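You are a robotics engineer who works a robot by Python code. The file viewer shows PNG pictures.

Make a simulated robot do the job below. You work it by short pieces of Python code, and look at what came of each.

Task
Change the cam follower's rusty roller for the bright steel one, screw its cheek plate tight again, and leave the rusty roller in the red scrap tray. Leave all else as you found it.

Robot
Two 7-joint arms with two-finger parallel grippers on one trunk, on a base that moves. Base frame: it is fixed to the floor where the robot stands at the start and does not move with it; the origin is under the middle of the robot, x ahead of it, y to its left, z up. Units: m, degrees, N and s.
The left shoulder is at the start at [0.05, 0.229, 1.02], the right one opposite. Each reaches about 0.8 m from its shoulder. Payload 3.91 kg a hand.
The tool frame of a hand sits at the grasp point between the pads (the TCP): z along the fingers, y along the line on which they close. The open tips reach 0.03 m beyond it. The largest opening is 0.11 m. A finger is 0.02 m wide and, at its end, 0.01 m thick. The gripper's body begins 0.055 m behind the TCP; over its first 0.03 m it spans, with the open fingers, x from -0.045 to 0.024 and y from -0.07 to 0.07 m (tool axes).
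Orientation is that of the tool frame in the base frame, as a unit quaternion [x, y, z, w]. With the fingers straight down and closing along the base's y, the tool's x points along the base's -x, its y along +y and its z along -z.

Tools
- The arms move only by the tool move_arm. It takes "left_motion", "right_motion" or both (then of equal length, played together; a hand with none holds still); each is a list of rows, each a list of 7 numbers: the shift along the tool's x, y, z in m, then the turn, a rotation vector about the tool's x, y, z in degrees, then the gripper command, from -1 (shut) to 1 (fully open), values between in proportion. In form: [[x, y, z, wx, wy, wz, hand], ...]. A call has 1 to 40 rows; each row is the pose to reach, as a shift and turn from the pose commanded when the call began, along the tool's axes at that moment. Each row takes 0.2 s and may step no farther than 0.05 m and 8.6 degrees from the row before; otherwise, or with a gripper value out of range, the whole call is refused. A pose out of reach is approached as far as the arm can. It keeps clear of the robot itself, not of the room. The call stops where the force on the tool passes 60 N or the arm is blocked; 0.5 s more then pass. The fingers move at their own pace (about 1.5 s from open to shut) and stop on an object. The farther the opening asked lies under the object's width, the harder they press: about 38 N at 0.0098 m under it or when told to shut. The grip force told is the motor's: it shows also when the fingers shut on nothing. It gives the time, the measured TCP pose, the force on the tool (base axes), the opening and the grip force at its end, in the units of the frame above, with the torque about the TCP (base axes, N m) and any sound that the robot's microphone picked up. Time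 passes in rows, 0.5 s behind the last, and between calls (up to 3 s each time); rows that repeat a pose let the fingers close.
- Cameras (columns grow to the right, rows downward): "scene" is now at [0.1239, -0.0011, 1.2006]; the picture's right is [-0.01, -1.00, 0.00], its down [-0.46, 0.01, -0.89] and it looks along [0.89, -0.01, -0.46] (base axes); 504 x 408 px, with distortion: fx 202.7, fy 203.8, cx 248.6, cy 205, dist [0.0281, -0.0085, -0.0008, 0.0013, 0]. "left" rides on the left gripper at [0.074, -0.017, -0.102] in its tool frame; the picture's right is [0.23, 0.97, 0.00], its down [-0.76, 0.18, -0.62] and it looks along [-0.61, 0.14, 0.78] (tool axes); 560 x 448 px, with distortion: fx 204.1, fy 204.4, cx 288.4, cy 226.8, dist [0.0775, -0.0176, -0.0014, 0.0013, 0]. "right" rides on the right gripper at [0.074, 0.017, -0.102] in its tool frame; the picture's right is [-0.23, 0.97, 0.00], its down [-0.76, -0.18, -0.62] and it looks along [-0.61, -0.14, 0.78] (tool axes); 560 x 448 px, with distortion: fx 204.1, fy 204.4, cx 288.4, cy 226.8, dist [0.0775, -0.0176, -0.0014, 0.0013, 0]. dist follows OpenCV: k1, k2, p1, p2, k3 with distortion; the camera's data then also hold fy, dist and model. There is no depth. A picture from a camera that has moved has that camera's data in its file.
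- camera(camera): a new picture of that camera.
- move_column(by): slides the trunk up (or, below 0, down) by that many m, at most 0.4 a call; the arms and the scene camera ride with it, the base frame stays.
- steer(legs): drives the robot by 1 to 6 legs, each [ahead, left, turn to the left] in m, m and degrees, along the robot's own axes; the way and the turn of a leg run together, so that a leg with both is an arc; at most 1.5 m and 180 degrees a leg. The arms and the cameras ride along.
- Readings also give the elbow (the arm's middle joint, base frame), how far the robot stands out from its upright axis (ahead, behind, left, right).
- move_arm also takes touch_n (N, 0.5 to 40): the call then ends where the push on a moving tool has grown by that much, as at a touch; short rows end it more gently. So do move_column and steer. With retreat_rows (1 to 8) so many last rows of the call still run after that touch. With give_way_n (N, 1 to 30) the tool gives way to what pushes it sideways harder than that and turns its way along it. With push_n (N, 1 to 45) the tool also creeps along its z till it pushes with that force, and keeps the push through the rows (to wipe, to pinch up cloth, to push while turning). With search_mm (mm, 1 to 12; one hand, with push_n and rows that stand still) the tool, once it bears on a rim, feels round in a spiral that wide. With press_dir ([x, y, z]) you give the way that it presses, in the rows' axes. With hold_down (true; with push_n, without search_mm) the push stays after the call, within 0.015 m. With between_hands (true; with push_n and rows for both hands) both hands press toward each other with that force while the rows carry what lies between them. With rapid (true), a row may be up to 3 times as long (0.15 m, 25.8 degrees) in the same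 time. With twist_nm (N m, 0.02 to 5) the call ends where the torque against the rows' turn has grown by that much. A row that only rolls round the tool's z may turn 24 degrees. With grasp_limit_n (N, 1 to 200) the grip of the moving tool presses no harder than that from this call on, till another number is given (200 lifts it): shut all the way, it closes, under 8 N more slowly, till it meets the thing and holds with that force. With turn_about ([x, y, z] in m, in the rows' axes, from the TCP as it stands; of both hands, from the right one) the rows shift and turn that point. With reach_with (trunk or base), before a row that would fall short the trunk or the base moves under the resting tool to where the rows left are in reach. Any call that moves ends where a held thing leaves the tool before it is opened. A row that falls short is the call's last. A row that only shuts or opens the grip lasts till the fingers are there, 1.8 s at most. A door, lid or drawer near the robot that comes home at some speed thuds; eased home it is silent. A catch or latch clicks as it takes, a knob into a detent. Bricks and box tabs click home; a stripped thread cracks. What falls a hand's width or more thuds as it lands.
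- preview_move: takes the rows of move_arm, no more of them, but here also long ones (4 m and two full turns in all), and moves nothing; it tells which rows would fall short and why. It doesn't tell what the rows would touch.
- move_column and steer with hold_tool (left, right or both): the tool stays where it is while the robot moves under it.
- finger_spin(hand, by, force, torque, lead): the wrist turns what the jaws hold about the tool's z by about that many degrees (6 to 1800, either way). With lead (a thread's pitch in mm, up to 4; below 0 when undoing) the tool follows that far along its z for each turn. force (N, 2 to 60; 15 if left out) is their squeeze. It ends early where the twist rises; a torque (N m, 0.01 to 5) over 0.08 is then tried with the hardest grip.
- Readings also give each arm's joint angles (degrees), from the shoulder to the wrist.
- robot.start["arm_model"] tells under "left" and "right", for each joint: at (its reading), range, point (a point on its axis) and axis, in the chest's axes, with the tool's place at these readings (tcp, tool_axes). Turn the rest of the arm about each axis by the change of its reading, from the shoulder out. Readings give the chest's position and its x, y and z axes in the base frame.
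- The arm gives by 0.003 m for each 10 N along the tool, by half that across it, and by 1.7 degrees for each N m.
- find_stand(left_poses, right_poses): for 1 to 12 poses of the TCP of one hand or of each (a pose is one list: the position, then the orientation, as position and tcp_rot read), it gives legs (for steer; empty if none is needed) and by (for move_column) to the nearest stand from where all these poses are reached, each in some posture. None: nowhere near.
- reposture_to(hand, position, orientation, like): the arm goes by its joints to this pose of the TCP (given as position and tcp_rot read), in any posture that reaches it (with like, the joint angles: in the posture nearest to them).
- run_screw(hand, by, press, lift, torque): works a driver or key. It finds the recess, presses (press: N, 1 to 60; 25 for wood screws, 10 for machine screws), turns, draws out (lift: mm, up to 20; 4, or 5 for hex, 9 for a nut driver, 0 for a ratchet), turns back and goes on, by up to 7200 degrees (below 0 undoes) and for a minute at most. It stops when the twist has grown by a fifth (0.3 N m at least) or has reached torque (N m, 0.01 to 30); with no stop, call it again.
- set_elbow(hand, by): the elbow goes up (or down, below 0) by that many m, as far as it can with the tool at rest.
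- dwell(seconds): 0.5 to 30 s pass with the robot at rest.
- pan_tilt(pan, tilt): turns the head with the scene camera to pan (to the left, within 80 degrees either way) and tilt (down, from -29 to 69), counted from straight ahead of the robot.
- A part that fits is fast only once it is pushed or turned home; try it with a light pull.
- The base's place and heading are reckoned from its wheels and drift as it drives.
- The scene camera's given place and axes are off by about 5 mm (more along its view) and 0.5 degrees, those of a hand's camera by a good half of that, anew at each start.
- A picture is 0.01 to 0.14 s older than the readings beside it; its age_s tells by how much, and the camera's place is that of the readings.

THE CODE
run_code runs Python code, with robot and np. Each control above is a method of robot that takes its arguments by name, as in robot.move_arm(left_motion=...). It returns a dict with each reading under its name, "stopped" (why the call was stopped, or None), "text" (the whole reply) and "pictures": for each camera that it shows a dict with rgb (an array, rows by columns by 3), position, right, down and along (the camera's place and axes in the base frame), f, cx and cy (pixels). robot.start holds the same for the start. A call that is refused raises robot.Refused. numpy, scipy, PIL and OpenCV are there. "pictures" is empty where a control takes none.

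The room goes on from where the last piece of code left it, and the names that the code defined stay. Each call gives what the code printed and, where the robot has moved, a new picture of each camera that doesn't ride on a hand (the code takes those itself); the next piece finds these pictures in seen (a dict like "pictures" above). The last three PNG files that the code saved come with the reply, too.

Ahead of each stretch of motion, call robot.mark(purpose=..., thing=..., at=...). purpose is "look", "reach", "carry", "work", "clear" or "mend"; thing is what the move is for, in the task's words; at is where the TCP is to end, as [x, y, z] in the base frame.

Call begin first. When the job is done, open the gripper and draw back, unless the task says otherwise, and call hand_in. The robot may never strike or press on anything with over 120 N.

Request:
begin()

```text
The code runs in /workdir/runs/start0.
clock: 0.0
left_position: [0.444, 0.2396, 1.0803]
left_tcp_rot: [0.0, 1.0, 0.0, 0.0]
left_wrist_force: [0.1, 0.2, -1.0]
left_moment: [-0.02, -0.05, 0.0]
left_gripper_width: 0.1101
left_gripper_force: 0.1
left_joint angles: [119.0, 44.3, -85.0, 88.1, -68.5, 115.2, -130.5]
left_elbow: [0.2545, 0.4301, 1.1371]
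right_position: [0.3307, -0.1197, 1.0771]
right_tcp_rot: [0.0, 1.0, 0.0, -0.001]
right_wrist_force: [-0.4, 0.3, 0.1]
right_moment: [0.01, 0.04, 0.0]
right_gripper_width: 0.1102
right_gripper_force: 0.0
right_joint angles: [112.5, 33.5, -67.2, 108.2, -58.2, 115.2, -94.1]
right_elbow: [0.2951, -0.3834, 1.1282]
trunk travel left (down, up): [-0.24, 0.263]
robot x, y, heading: [-0.0016, 0.0005, -0.1]
stands out: [0.492, 0.295, 0.496, 0.452]
chest position: [-0.0004, 0.0002, 1.0208]
chest axes: [[1.0, 0.0, 0.0], [0.0, 1.0, 0.0], [0.0, 0.0, 1.0]]
head pan, tilt: [-0.7, 27.4]
at 0 s; pictures: scene
```

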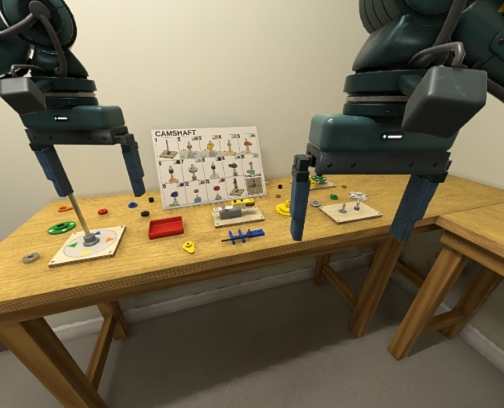

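```python
from PIL import Image
import cv2, json
print(robot.start.keys())
print(robot.start['arm_model'])
def save(p,name,box=None,s=2):
    im=Image.fromarray(np.asarray(p['rgb']).astype(np.uint8))
    if box: im=im.crop(box)
    im=im.resize((int(im.width*s),int(im.height*s)),Image.BICUBIC)
    im.save(name)
P={}
for c in ['scene','left','right']:
    r=robot.camera(camera=c)
    P[c]=r['pictures'][c]
    print({k:v for k,v in P[c].items() if k!='rgb'})
save(P['scene'],'a.png',(130,110,400,280),5)
save(P['left'],'b.png')
save(P['right'],'c.png')
```

```text
dict_keys(['stopped', 'text', 'clock', 'left_position', 'left_tcp_rot', 'left_wrist_force', 'left_moment', 'left_gripper_width', 'left_gripper_force', 'left_joint angles', 'left_elbow', 'right_position', 'right_tcp_rot', 'right_wrist_force', 'right_moment', 'right_gripper_width', 'right_gripper_force', 'right_joint angles', 'right_elbow', 'trunk travel left (down, up)', 'robot x, y, heading', 'stands out', 'chest position', 'chest axes', 'head pan, tilt', 'pictures', 'arm_model'])
{'left': {'at': [118.97, 44.34, -84.99, 88.06, -68.47, 115.16, -130.49], 'range': [[-66.0, 170.0], [-23.0, 147.0], [-147.0, 147.0], [2.0, 144.0], [-164.0, 164.0], [-115.0, 115.0], [-172.0, 172.0]], 'point': [[0.05, 0.1646, 0.0], [0.05, 0.229, 0.0], [0.1082, 0.294, 0.0322], [0.2553, 0.4314, 0.1157], [0.3238, 0.3798, 0.1631], [0.4437, 0.2394, 0.2499], [0.4437, 0.2394, 0.1949]], 'axis': [[0.0, -1.0, 0.0], [-0.4844, 0.0, 0.8748], [-0.6256, -0.699, -0.3464], [0.536, -0.0625, -0.8419], [-0.5877, 0.6883, -0.4252], [0.7605, 0.6494, 0.0001], [-0.0001, 0.0, 1.0]], 'slides': [False, False, False, False, False, False, False], 'tcp': [0.4437, 0.2394, 0.0599], 'tool_axes': [[-1.0, -0.0001, -0.0001], [-0.0001, 1.0, 0.0], [0.0001, 0.0, -1.0]]}, 'right':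 {'at': [112.53, 33.52, -67.19, 108.22, -58.19, 115.16, -94.1], 'range': [[-66.0, 170.0], [-23.0, 147.0], [-147.0, 147.0], [2.0, 144.0], [-164.0, 164.0], [-115.0, 115.0], [-172.0, 172.0]], 'point': [[0.05, -0.1646, 0.0], [0.05, -0.229, 0.0], [0.1216, -0.2804, 0.0297], [0.2952, -0.3848, 0.1101], [0.318, -0.3039, 0.1605], [0.3312, -0.1197, 0.2473], [0.3312, -0.1197, 0.1923]], 'axis': [[0.0, -1.0, 0.0], [0.3831, 0.0, -0.9237], [0.7701, -0.5522, 0.3194], [-0.551, -0.3233, 0.7694], [0.0648, 0.9026, 0.4256], [-0.9975, 0.0712, 0.0007], [-0.0007, 0.0005, -1.0]], 'slides': [False, False, False, False, False, False, False], 'tcp': [0.3311, -0.1196, 0.0573], 'tool_axes': [[-1.0, -0.0002, 0.0007], [-0.0002, 1.0, 0.0005], [-0.0007, 0.0005, -1.0]]}}
{'position': array([ 1.2390e-01, -1.1000e-03,  1.2006e+00]), 'right': array([-0.0118, -0.9999,  0.    ]), 'down': array([-0.4596,  0.0054, -0.8881]), 'along': array([ 0.8881, -0.0105, -0.4596]), 'f': 202.7, 'cx': 248.6, 'cy': 205.0, 'fy': 203.8, 'dist': array([ 0.0281, -0.0085, -0.0008,  0.0013,  0.    ]), 'model': 'radial', 'age_s': 0.087}
{'position': array([0.3716, 0.221 , 1.1818]), 'right': array([-0.2278,  0.9737,  0.0011]), 'down': array([0.7606, 0.1773, 0.6246]), 'along': array([ 0.608 ,  0.1431, -0.781 ]), 'f': 204.1, 'cx': 288.4, 'cy': 226.8, 'fy': 204.4, 'dist': array([ 0.0775, -0.0176, -0.0014,  0.0013,  0.    ]), 'model': 'radial', 'age_s': 0.067}
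{'position': array([ 0.2576, -0.1033,  1.1789]), 'right': array([2.269e-01, 9.739e-01, 5.000e-04]), 'down': array([ 0.7624, -0.1779,  0.6222]), 'along': array([ 0.606 , -0.1407, -0.7829]), 'f': 204.1, 'cx': 288.4, 'cy': 226.8, 'fy': 204.4, 'dist': array([ 0.0775, -0.0176, -0.0014,  0.0013,  0.    ]), 'model': 'radial', 'age_s': 0.091}
at 0 s; pictures: a.png, b.png, c.png
```

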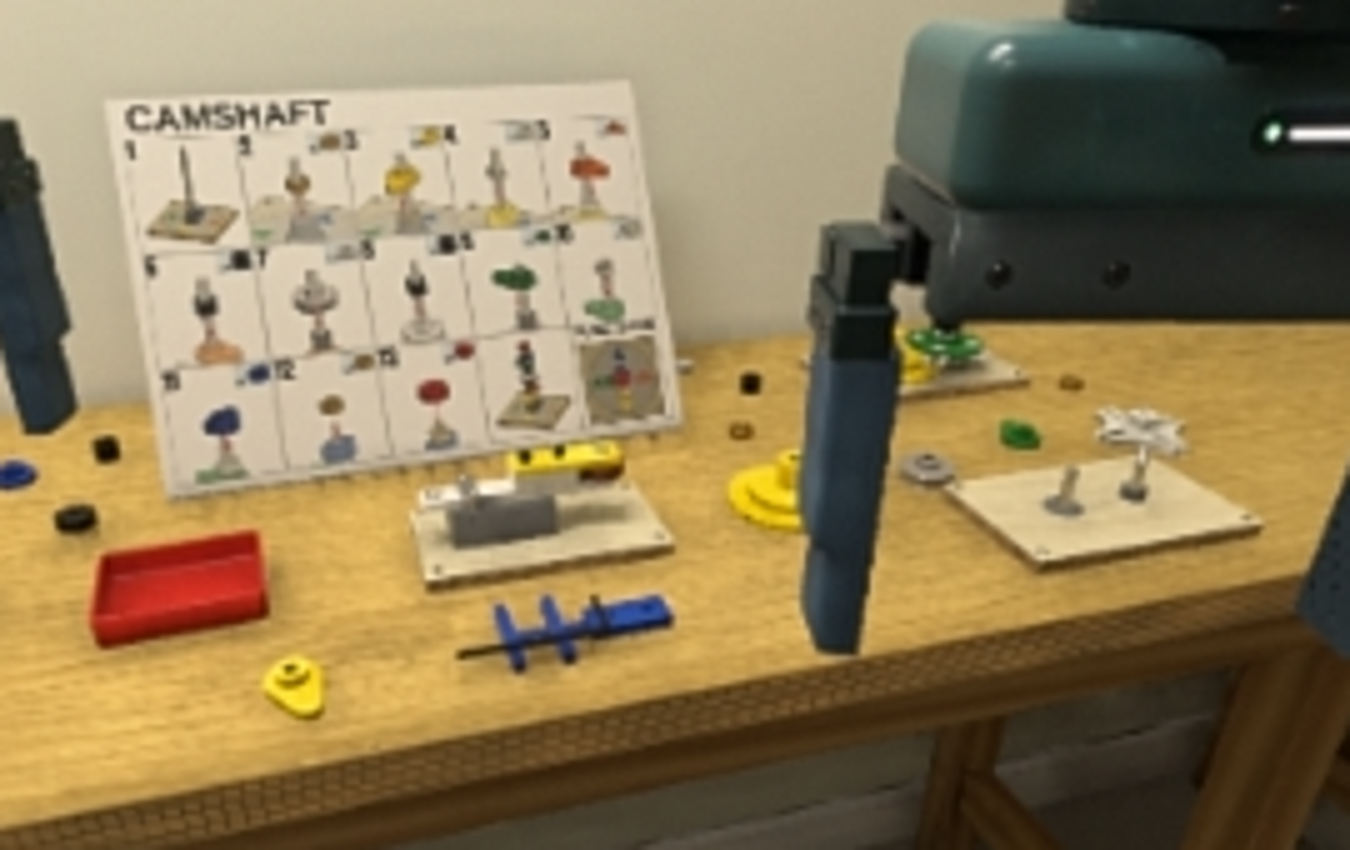

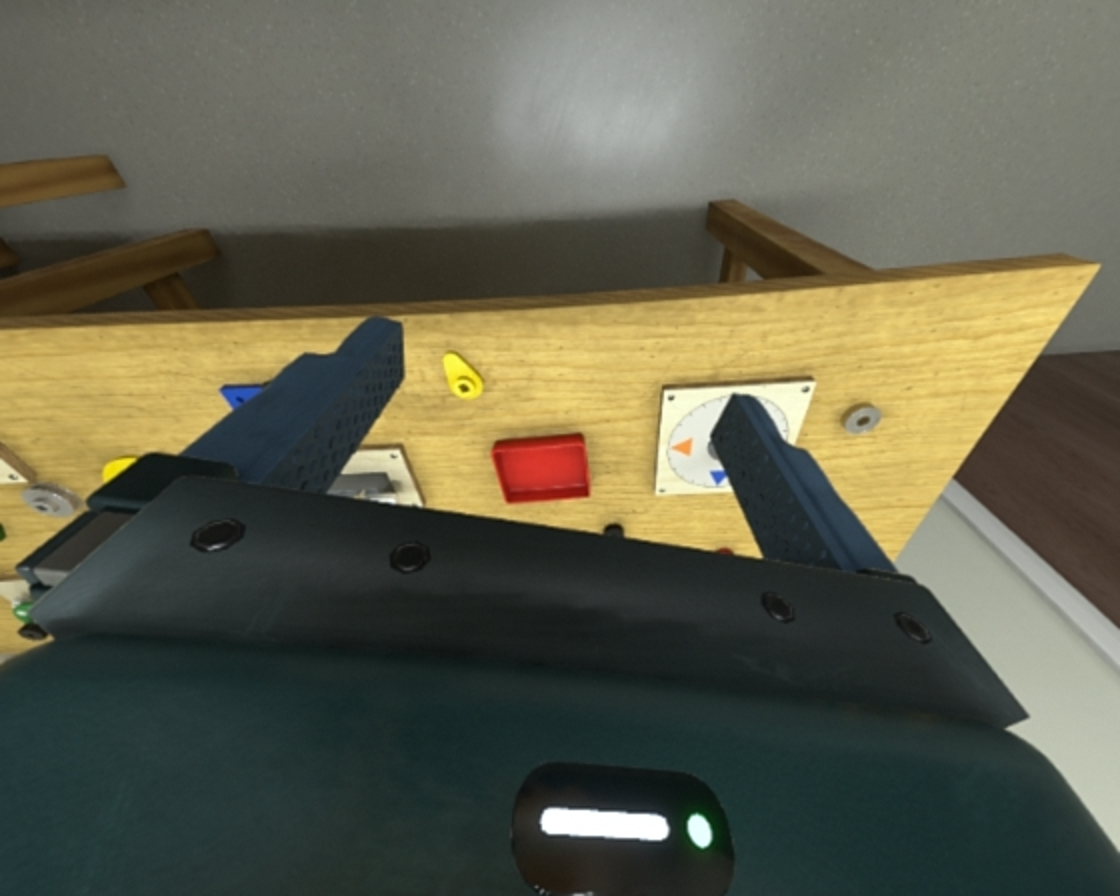

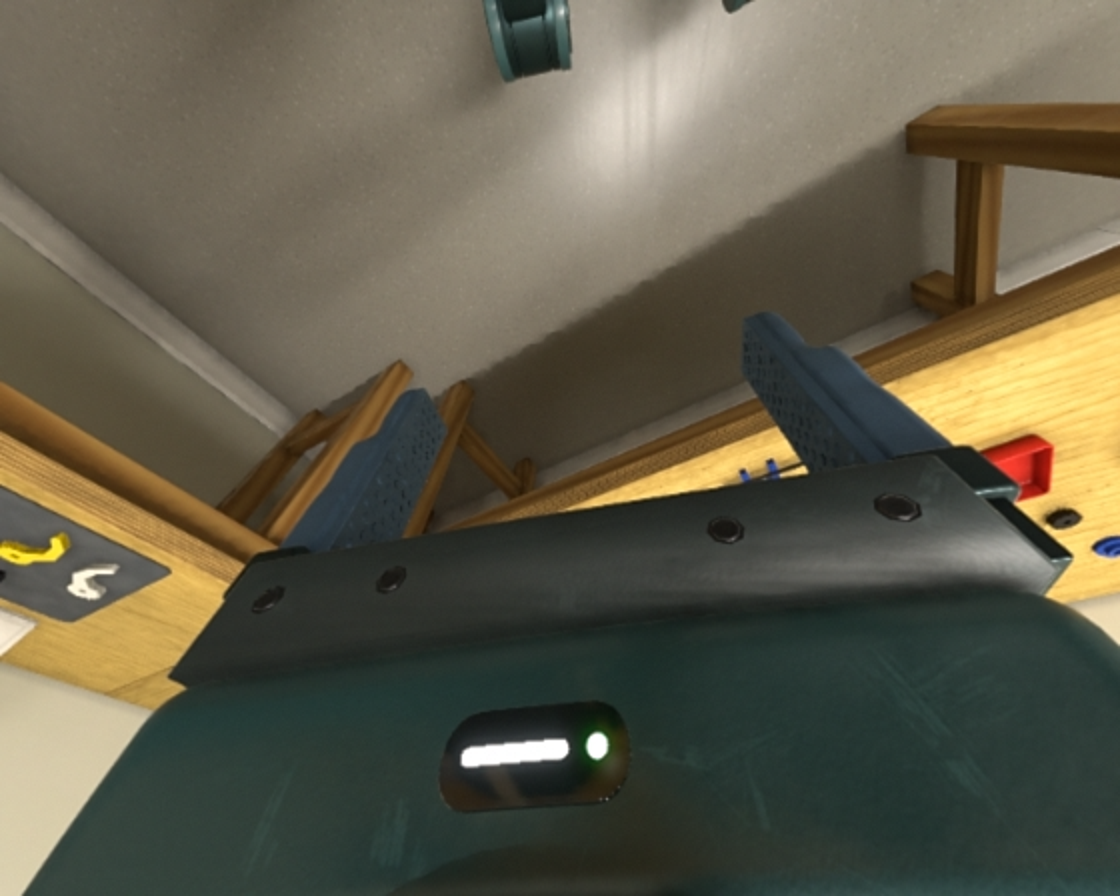

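```python
from scipy.spatial.transform import Rotation as Rot
np.set_printoptions(precision=4,suppress=True,linewidth=150)
def KD(p):
    return np.array([[p['f'],0,p['cx']],[0,p.get('fy',p['f']),p['cy']],[0,0,1.]]),np.array(p['dist'],float)
def Rc(p): return np.stack([p['right'],p['down'],p['along']],1)
def ray(p,u,v):
    K,D=KD(p)
    x=cv2.undistortPointsIter(np.array([[[u,v]]],float),K,D,None,None,(3,100,1e-10))[0,0]
    d=Rc(p)@np.array([x[0],x[1],1]); return np.array(p['position']),d/np.linalg.norm(d)
def onz(p,u,v,z):
    o,d=ray(p,u,v); return o+d*(z-o[2])/d[2]
def proj(p,X):
    K,D=KD(p); X=np.atleast_2d(X).astype(float)
    Y=(X-p['position'])@Rc(p)
    return cv2.projectPoints(Y,np.zeros(3),np.zeros(3),K,D)[0][:,0]
def tri(obs):
    A=np.zeros((3,3));b=np.zeros(3);rs=[]
    for p,u,v in obs:
        o,d=ray(p,u,v);M=np.eye(3)-np.outer(d,d);A+=M;b+=M@o;rs.append((o,M))
    X=np.linalg.solve(A,b)
    return X,[round(float(np.linalg.norm(M@(X-o))),4) for o,M in rs]
S=P['scene'];L=P['left'];R_=P['right']
print(tri([(S,130+294/5,110+670/5),(L,463/2,386/2)]))
print(tri([(S,31,258),(L,862/2,419/2)]))
print(tri([(S,130+930/5,110+465/5),(L,48/2,500/2)]))
print(tri([(S,130+437/5,110+570/5),(L,394/2,457/2)]))
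save(S,'a.png',(0,170,140,290),8)
save(S,'b.png',(200,180,340,260),9)
save(L,'c.png',(0,170,240,330),5)
```

```text
(array([0.5815, 0.1612, 0.8423]), [0.0, 0.0])
(array([0.5312, 0.5422, 0.8431]), [0.0008, 0.0008])
(array([ 0.8467, -0.2786,  0.832 ]), [0.0017, 0.0017])
(array([0.6871, 0.0947, 0.8397]), [0.0003, 0.0003])
at 0 s; pictures: a.png, b.png, c.png
```

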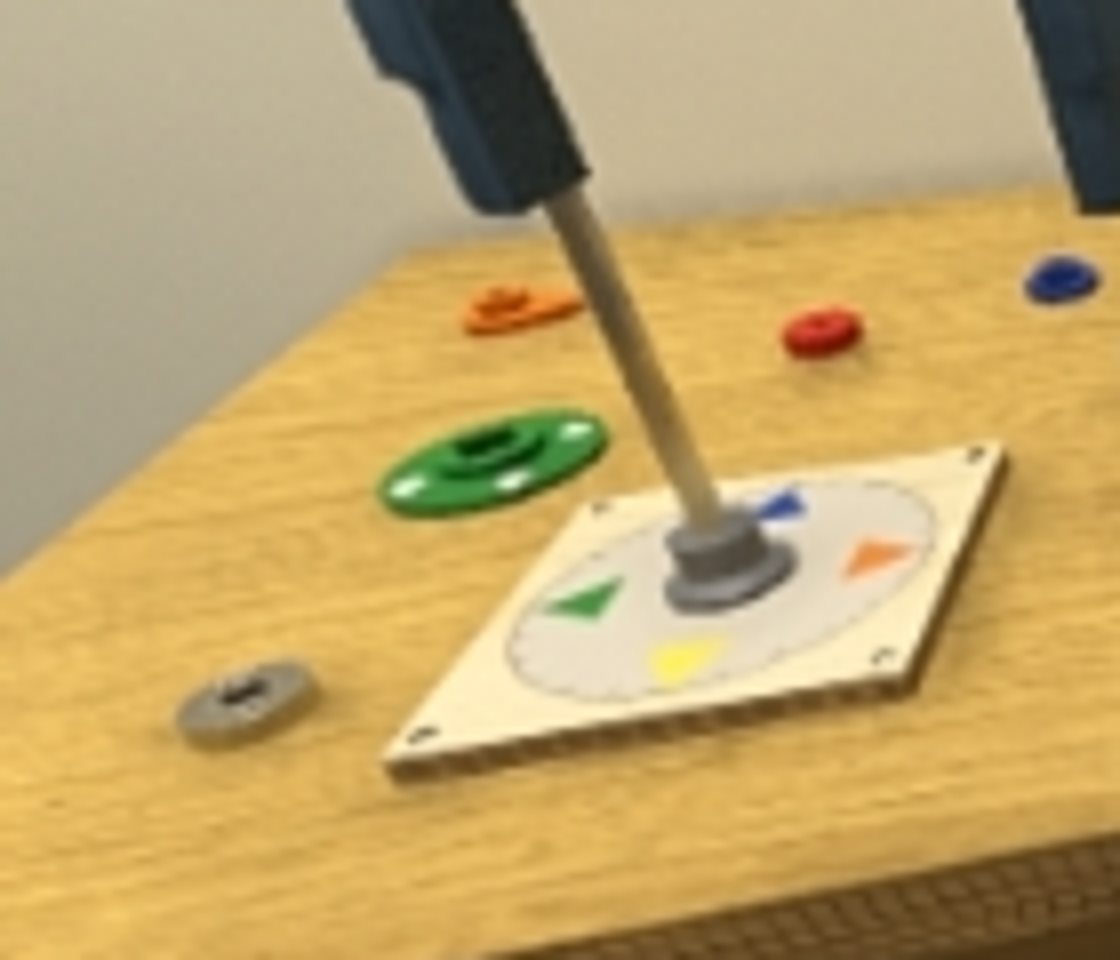

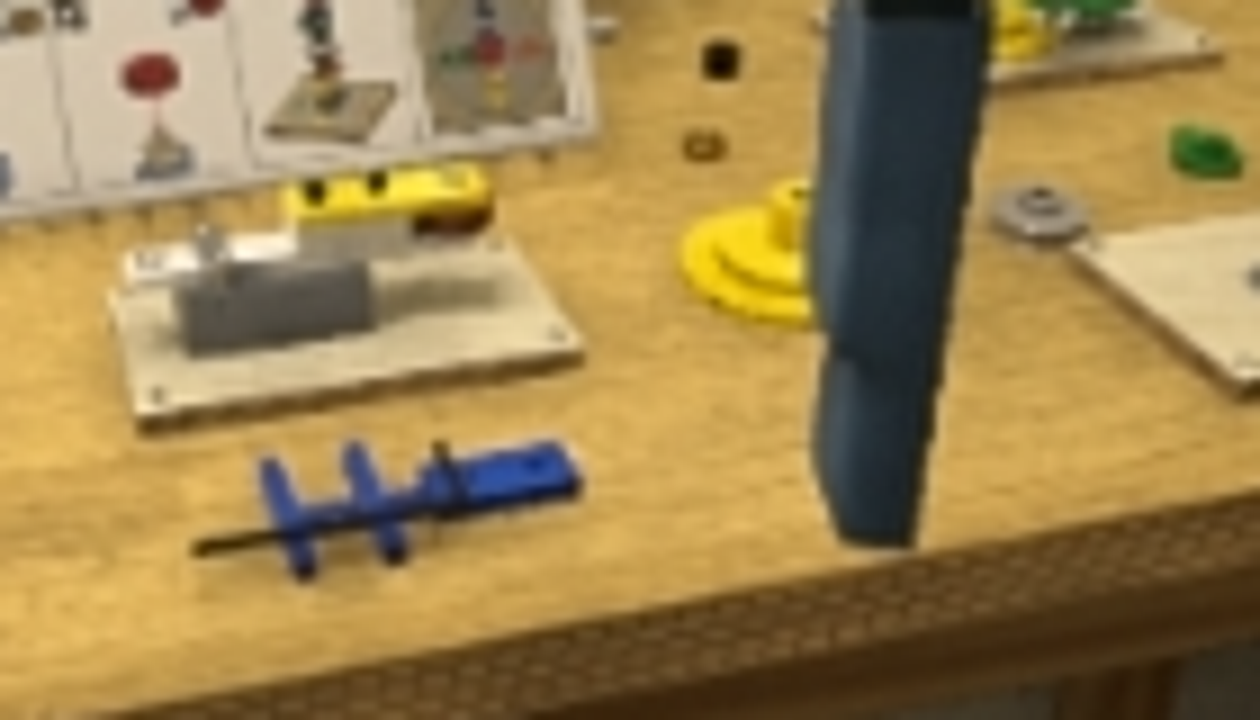

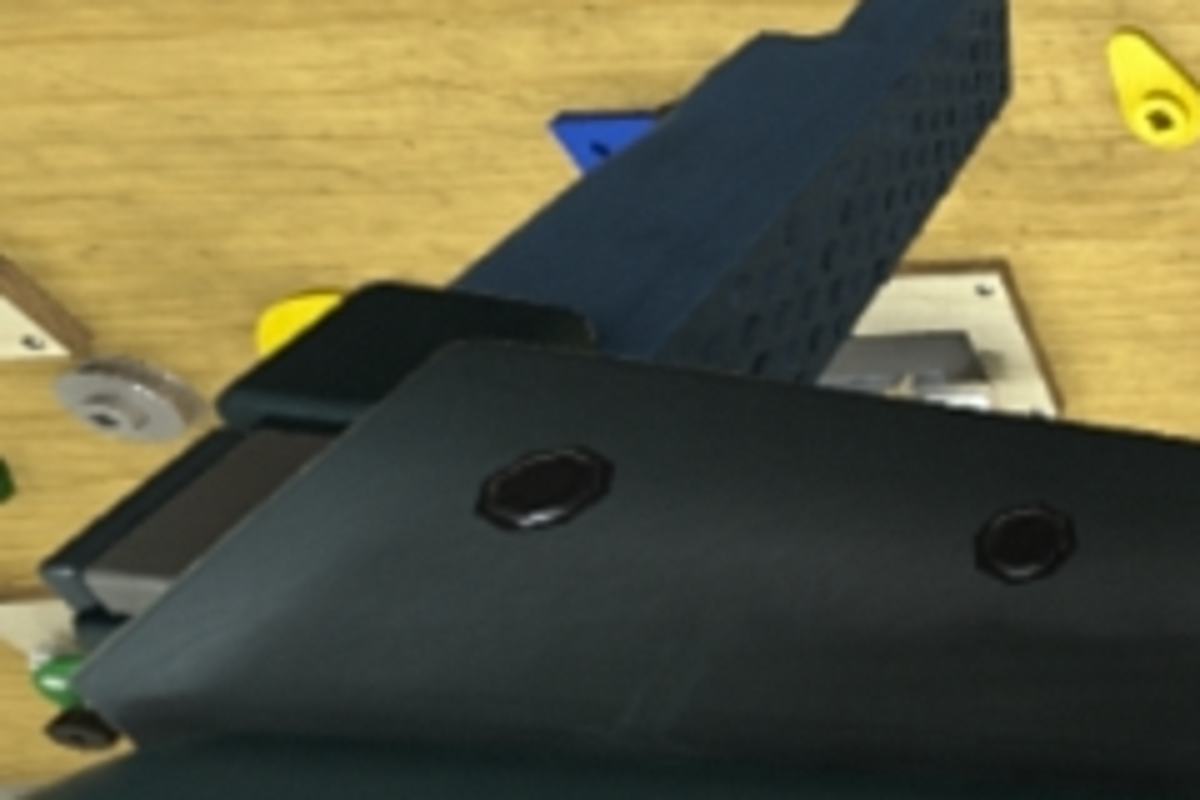

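```python
zt=0.83
for n,(u,v) in dict(e1=(0,313),e2=(200,270.5),e3=(330,240),e4=(440,216),trayFL=(149,238.5),trayFR=(184,233),baseFL=(215.5,228),baseFR=(264.5,220),keyTip=(222,242),holdR=(264,236),boardL=(164,209),boardR=(266,196),shaft=(91,243)).items():
    print(n,onz(S,u,v,zt))
print('edge L',onz(L,550,132,zt),onz(L,250,155,zt),onz(L,10,164,zt))
def ortho(p,x0,x1,y0,y1,z,res,name=None):
    xs=np.arange(x1,x0,-res);ys=np.arange(y1,y0,-res)
    X,Y=np.meshgrid(xs,ys,indexing='ij')
    pts=np.stack([X.ravel(),Y.ravel(),np.full(X.size,z)],1)
    uv=proj(p,pts).reshape(X.shape+(2,)).astype(np.float32)
    im=cv2.remap(np.asarray(p['rgb']).astype(np.uint8),uv[...,0],uv[...,1],cv2.INTER_CUBIC)
    if name: Image.fromarray(im).save(name)
    return im
ortho(S,0.35,1.25,-0.8,0.8,zt,0.00125,'a.png');
print(robot.start['text'])
```

```text
e1 [0.3901 0.48   0.83  ]
e2 [0.4942 0.1136 0.83  ]
e3 [ 0.6118 -0.2488  0.83  ]
e4 [ 0.7469 -0.684   0.83  ]
trayFL [0.6254 0.2926 0.83  ]
trayFR [0.6522 0.1954 0.83  ]
baseFL [0.6788 0.1004 0.83  ]
baseFR [ 0.7263 -0.0636  0.83  ]
keyTip [0.6052 0.0715 0.83  ]
holdR [ 0.6333 -0.0544  0.83  ]
boardL [0.8105 0.314  0.83  ]
boardR [ 0.9238 -0.0862  0.83  ]
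shaft [0.6066 0.4502 0.83  ]
edge L [0.3765 0.6308 0.83  ] [0.5079 0.1859 0.83  ] [ 0.6216 -0.1975  0.83  ]
clock: 0.0
left_position: [0.444, 0.2396, 1.0803]
left_tcp_rot: [0.0, 1.0, 0.0, 0.0]
left_wrist_force: [0.1, 0.2, -1.0]
left_moment: [-0.02, -0.05, 0.0]
left_gripper_width: 0.1101
left_gripper_force: 0.1
left_joint angles: [119.0, 44.3, -85.0, 88.1, -68.5, 115.2, -130.5]
left_elbow: [0.2545, 0.4301, 1.1371]
right_position: [0.3307, -0.1197, 1.0771]
right_tcp_rot: [0.0, 1.0, 0.0, -0.001]
right_wrist_force: [-0.4, 0.3, 0.1]
right_moment: [0.01, 0.04, 0.0]
right_gripper_width: 0.1102
right_gripper_force: 0.0
right_joint angles: [112.5, 33.5, -67.2, 108.2, -58.2, 115.2, -94.1]
right_elbow: [0.2951, -0.3834, 1.1282]
trunk travel left (down, up): [-0.24, 0.263]
robot x, y, heading: [-0.0016, 0.0005, -0.1]
stands out: [0.492, 0.295, 0.496, 0.452]
chest position: [-0.0004, 0.0002, 1.0208]
chest axes: [[1.0, 0.0, 0.0], [0.0, 1.0, 0.0], [0.0, 0.0, 1.0]]
head pan, tilt: [-0.7, 27.4]
at 0 s; pictures: a.png
```

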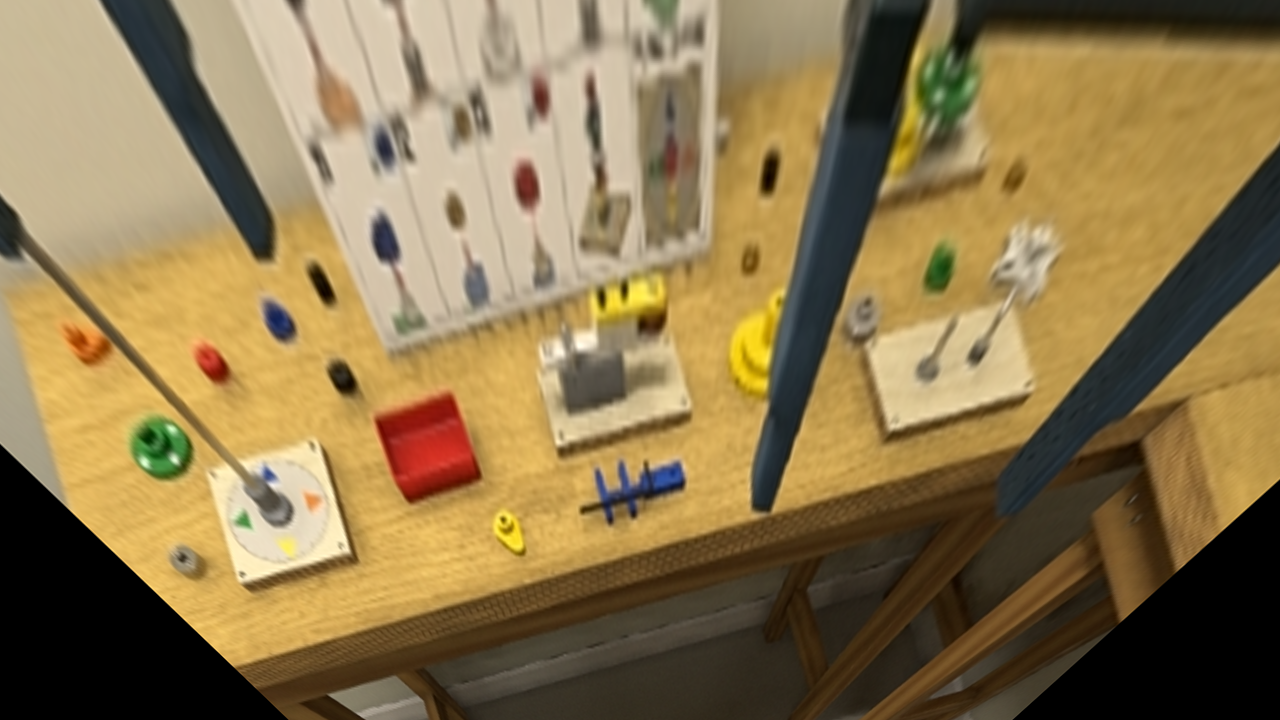

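```python
robot.mark(purpose="reach",thing="cam follower",at=[0.58,-0.02,1.19])
r=robot.move_column(by=0.11)
r=robot.steer(legs=[[0.226,-0.028,16.5]])
print(r['text'])
```

```text
clock: 3.9
left_position: [0.5878, 0.3595, 1.1899]
left_tcp_rot: [-0.144, 0.99, -0.001, 0.0]
left_wrist_force: [-0.7, -0.4, 0.1]
left_moment: [-0.01, 0.04, 0.02]
left_gripper_width: 0.1101
left_gripper_force: 0.2
left_joint angles: [119.2, 44.3, -85.2, 88.0, -68.3, 115.1, -130.6]
left_elbow: [0.349, 0.4915, 1.2479]
right_position: [0.5802, -0.0166, 1.1855]
right_tcp_rot: [-0.144, 0.99, 0.0, 0.0]
right_wrist_force: [0.4, 0.0, 0.0]
right_moment: [-0.01, 0.0, -0.01]
right_gripper_width: 0.1102
right_gripper_force: 0.1
right_joint angles: [112.6, 33.5, -67.3, 108.2, -58.2, 115.1, -94.2]
right_elbow: [0.6223, -0.2803, 1.2393]
trunk travel left (down, up): [-0.35, 0.153]
robot x, y, heading: [0.2259, 0.0047, 16.8]
stands out: [0.492, 0.295, 0.496, 0.452]
chest position: [0.2292, 0.0035, 1.1296]
chest axes: [[0.9588, 0.2839, -0.0004], [-0.2839, 0.9588, 0.0], [0.0004, 0.0001, 1.0]]
head pan, tilt: [-0.7, 27.4]
at 4 s; pictures: scene
```

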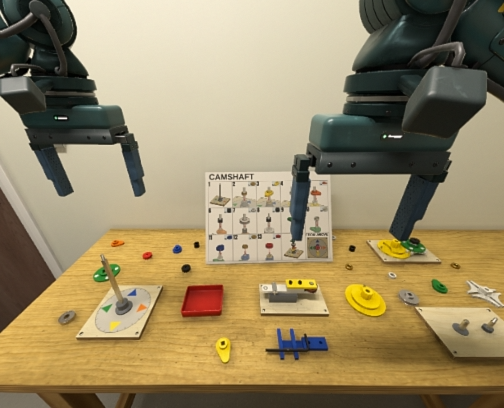

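```python
def snap(c,n=4):
    ps=[robot.camera(camera=c)['pictures'][c] for i in range(n)]
    p=dict(ps[-1]); p['rgb']=np.mean([np.asarray(q['rgb'],float) for q in ps],0).round().astype(np.uint8); return p
S1=snap('scene');L1=snap('left');R1=snap('right')
save(S1,'a.png',(240,265,360,370),10)
save(R1,'b.png')
save(L1,'c.png')
```

```text
at 4 s; pictures: a.png, b.png, c.png
```

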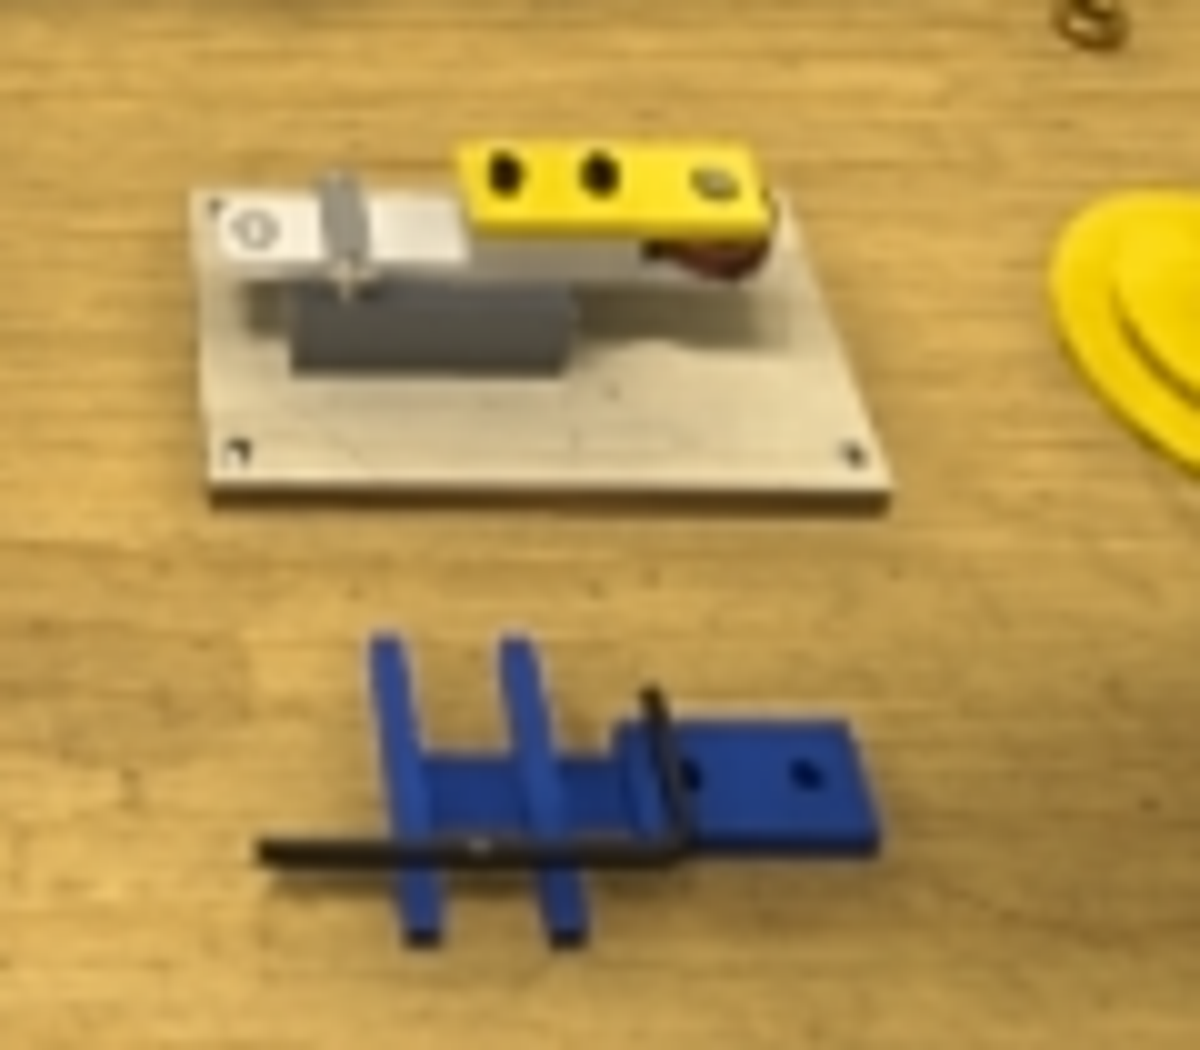

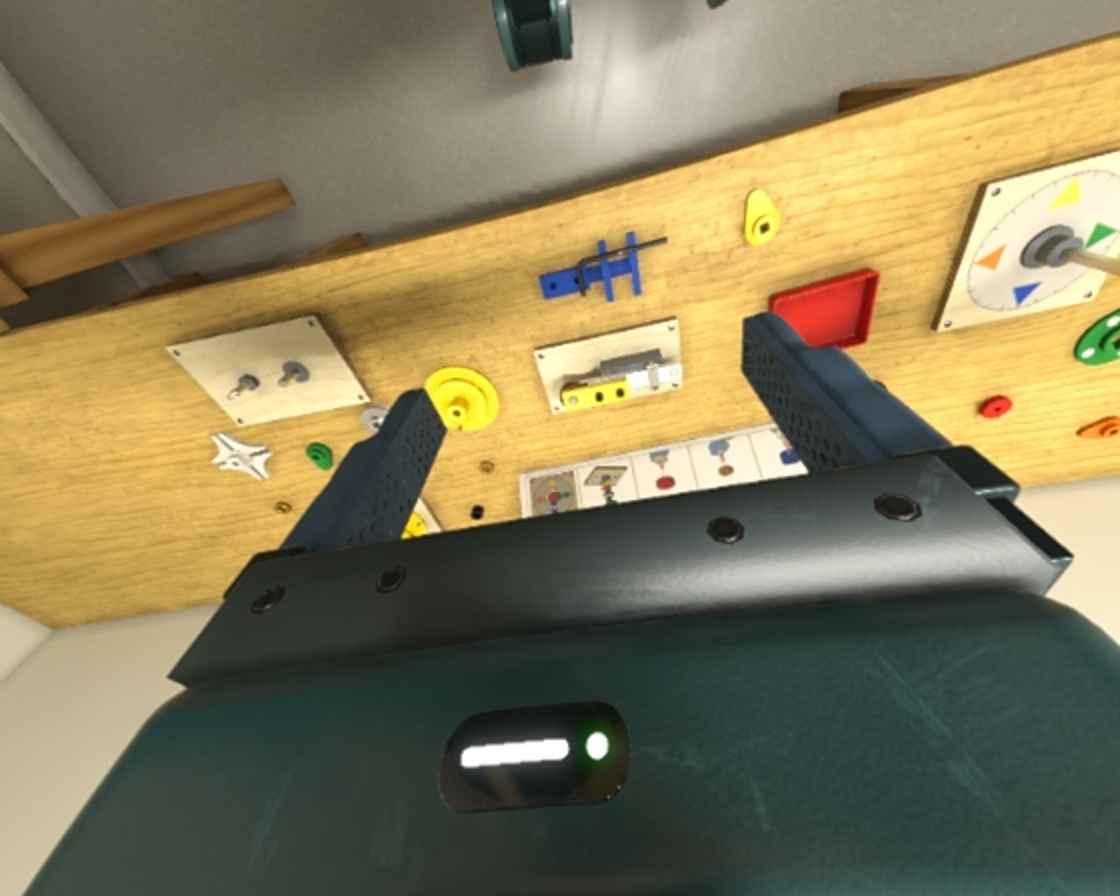

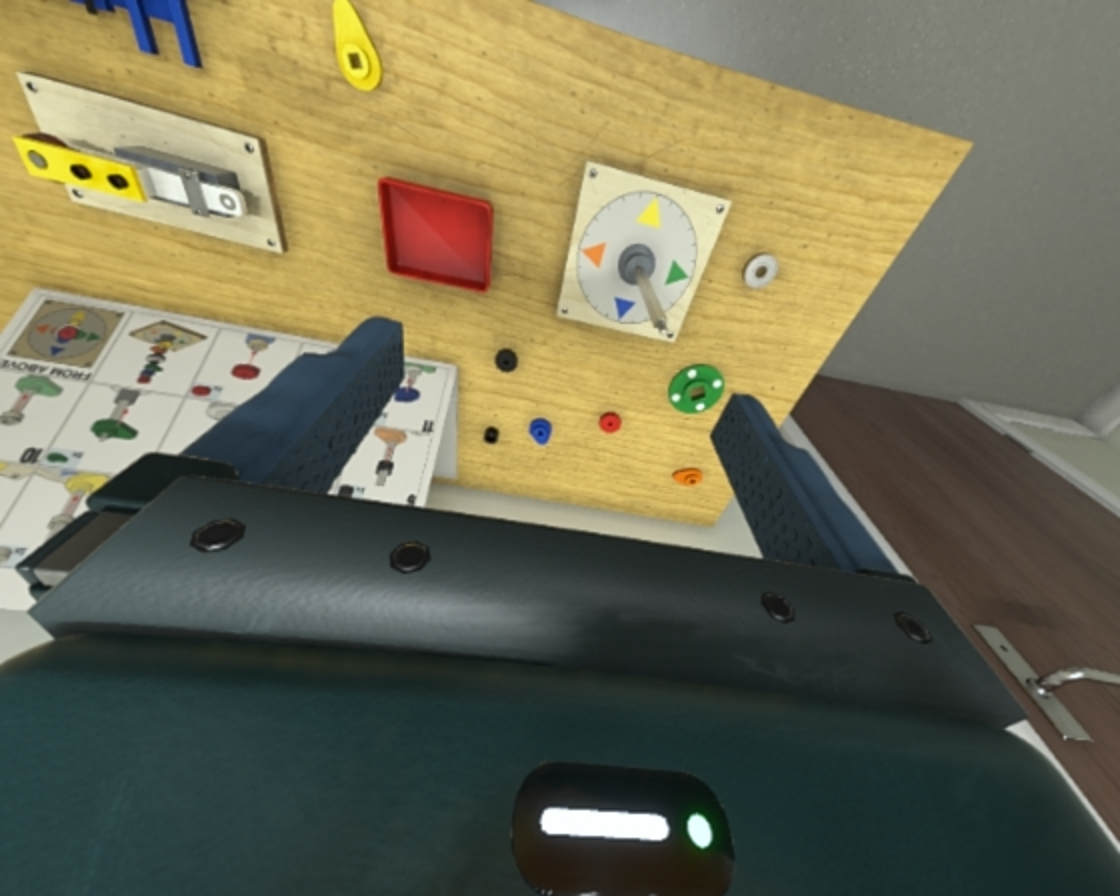

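```python
save(R1,'a.png',(255,105,355,215),10)
save(L1,'b.png',(0,0,160,135),8)
save(S1,'c.png',(330,225,504,365),7)
```

```text
at 4 s; pictures: a.png, b.png, c.png
```

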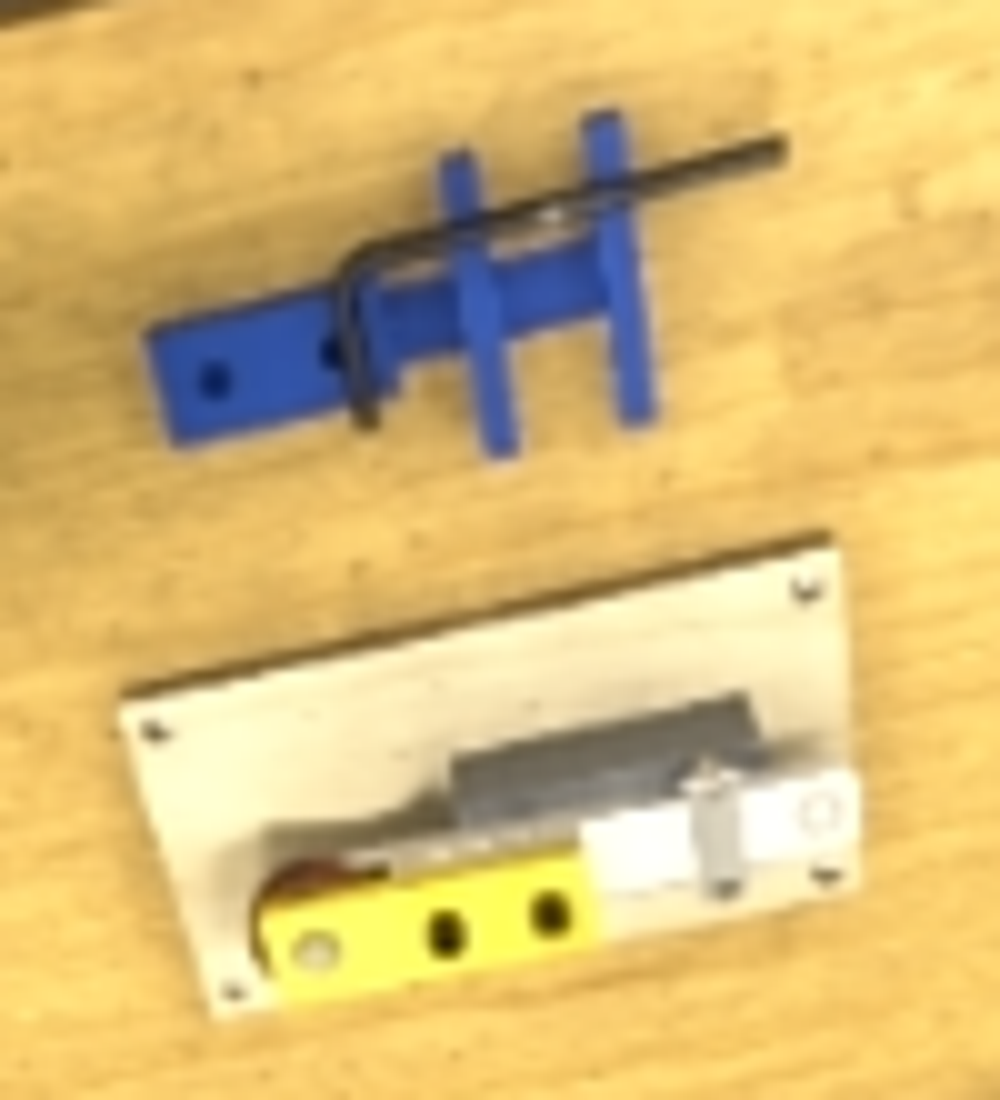

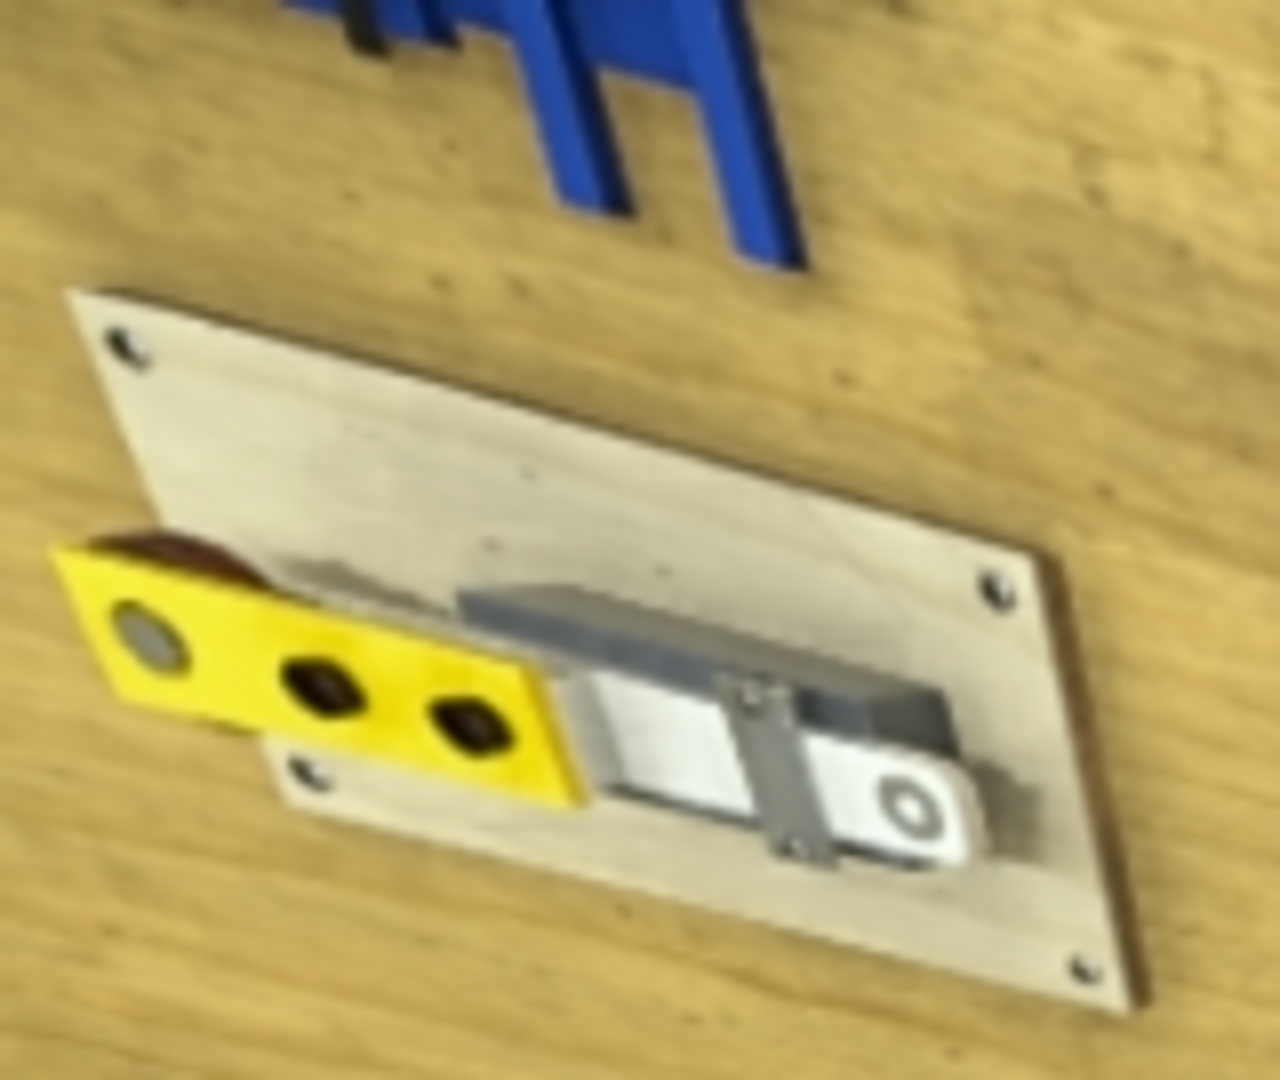

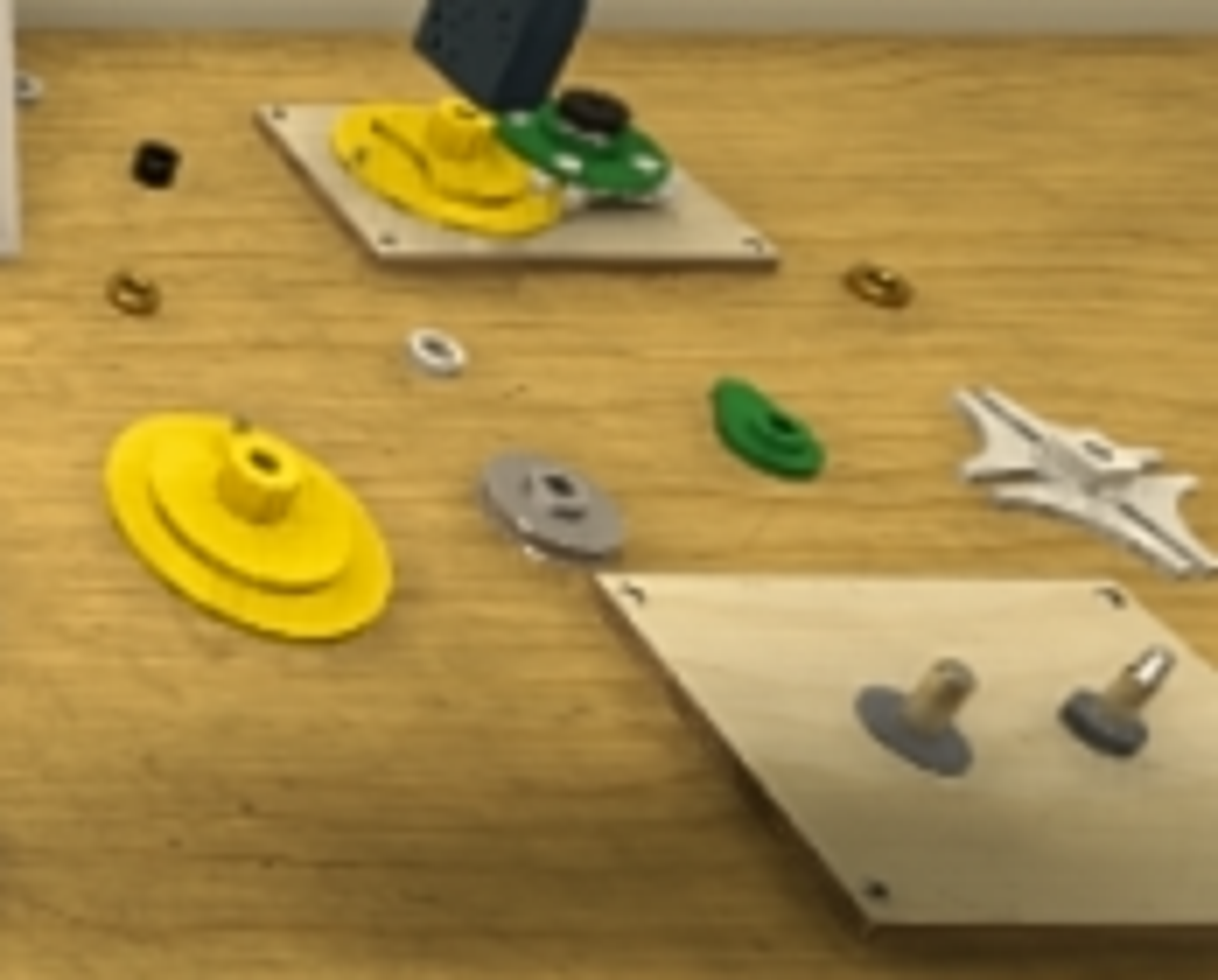

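```python
TH=np.radians(16.5); RW=Rot.from_euler('z',TH).as_matrix(); OW=np.array([0.229,0.004,0])
def toW(X): return (np.asarray(X,float)-OW)@RW
def toB(X): return np.asarray(X,float)@RW.T+OW
def picW(p):
    q=dict(p); q['position']=toW(p['position'])
    for k in ['right','down','along']: q[k]=np.asarray(p[k])@RW
    M=np.stack([q['right'],q['down'],q['along']],1); U,_,Vt=np.linalg.svd(M); M=U@Vt
    q['right'],q['down'],q['along']=M.T
    return q
s0,l0,s1,l1,r1=[picW(p) for p in (S,L,S1,L1,R1)]
def cr(p,x0,y0,s): return lambda u,v:(p,x0+(u+.5)/s-.5,y0+(v+.5)/s-.5)
a0=cr(s0,200,180,9);a1=cr(s1,240,265,10);b1=cr(r1,255,105,10);c1=cr(l1,0,0,8)
for n,o in dict(
 longend=[a0(197,548),a1(260,852),b1(785,150)],
 bend=[a0(462,497),a1(690,853),b1(340,265)],
 shortend=[a0(440,445),a1(650,690),b1(368,425),c1(370,45)],
 hole2=[a0(538,463),a1(807,773),b1(213,381)],
 sc1=[a0(315,188),a1(505,172),b1(550,915),c1(472,727)],
 sc2=[a0(376,180),a1(600,172),b1(446,935),c1(322,688)],
 pin=[a1(715,183),b1(316,950),c1(150,638)],
 bFL=[a0(157,396),a1(237,452),b1(806,588),c1(997,590)],
 bFR=[a0(556,335),a1(850,455),b1(155,730),c1(127,346)],
 rail1far=[a1(385,637),b1(637,425),c1(760,262)],
 rail2far=[a1(515,637),b1(500,460),c1(585,208)],
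 rail1near=[a0(303,568),a1(423,930),b1(603,118)],
 steel=[(s0,31,258),(l0,431,209.5),(s1,66.5,316.5),(l1,381,135.5)],
 ).items(): print(n,*tri(o))
print(s1['position'],r1['position'],l1['position'])
```

```text
longend [ 0.3642 -0.0393  0.8475] [0.0006, 0.0006, 0.0012]
bend [ 0.3629 -0.1271  0.8495] [0.0012, 0.0006, 0.0006]
shortend [ 0.3982 -0.1293  0.8454] [0.0008, 0.0003, 0.0034, 0.003]
hole2 [ 0.3794 -0.1582  0.8458] [0.0003, 0.0008, 0.0006]
sc1 [ 0.4917 -0.1097  0.9013] [0.0019, 0.0004, 0.0052, 0.0037]
sc2 [ 0.4913 -0.1331  0.9016] [0.0017, 0.0009, 0.0053, 0.004]
pin [ 0.4917 -0.1635  0.8958] [0.0011, 0.0053, 0.0043]
bFL [ 0.4553 -0.0416  0.8461] [0.0017, 0.0004, 0.0046, 0.0033]
bFR [ 0.4545 -0.193   0.8457] [0.0011, 0.0007, 0.0047, 0.0043]
rail1far [ 0.4134 -0.0738  0.8394] [0.0013, 0.0035, 0.0036]
rail2far [ 0.4136 -0.1036  0.8389] [0.0009, 0.0032, 0.0033]
rail1near [ 0.3524 -0.0714  0.8414] [0.0015, 0.0007, 0.0019]
steel [0.4463 0.4339 0.8413] [0.0005, 0.0027, 0.0029, 0.0007]
[ 0.1241 -0.001   1.3102] [ 0.2583 -0.1031  1.289 ] [0.3696 0.222  1.2935]
at 4 s; pictures: none, as the robot has not moved
```

```python
for i in range(2):
    q=robot.camera(camera='left'); print(q.keys()); print(q['text']); print({k:v for k,v in q['pictures']['left'].items() if k!='rgb'})
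print(repr(r['left_position']),repr(r['left_tcp_rot']),repr(r['left_joint angles']))
print([m for m in dir(robot) if not m.startswith('_')])
```

```text
dict_keys(['stopped', 'text', 'taken', 'pictures'])
taken
{'position': array([0.5203, 0.3218, 1.2935]), 'right': array([-0.4945,  0.8692,  0.0007]), 'down': array([0.6794, 0.386 , 0.6241]), 'along': array([ 0.5422,  0.3091, -0.7814]), 'f': 204.1, 'cx': 288.4, 'cy': 226.8, 'fy': 204.4, 'dist': array([ 0.0775, -0.0176, -0.0014,  0.0013,  0.    ]), 'model': 'radial', 'age_s': 0.087}
dict_keys(['stopped', 'text', 'taken', 'pictures'])
taken
{'position': array([0.5203, 0.3218, 1.2935]), 'right': array([-0.4945,  0.8692,  0.0007]), 'down': array([0.6794, 0.386 , 0.6241]), 'along': array([ 0.5422,  0.3091, -0.7814]), 'f': 204.1, 'cx': 288.4, 'cy': 226.8, 'fy': 204.4, 'dist': array([ 0.0775, -0.0176, -0.0014,  0.0013,  0.    ]), 'model': 'radial', 'age_s': 0.087}
[0.5878, 0.3595, 1.1899] [-0.144, 0.99, -0.001, 0.0] [119.2, 44.3, -85.2, 88.0, -68.3, 115.1, -130.6]
['Refused', 'start']
at 4 s; pictures: none, as the robot has not moved
```

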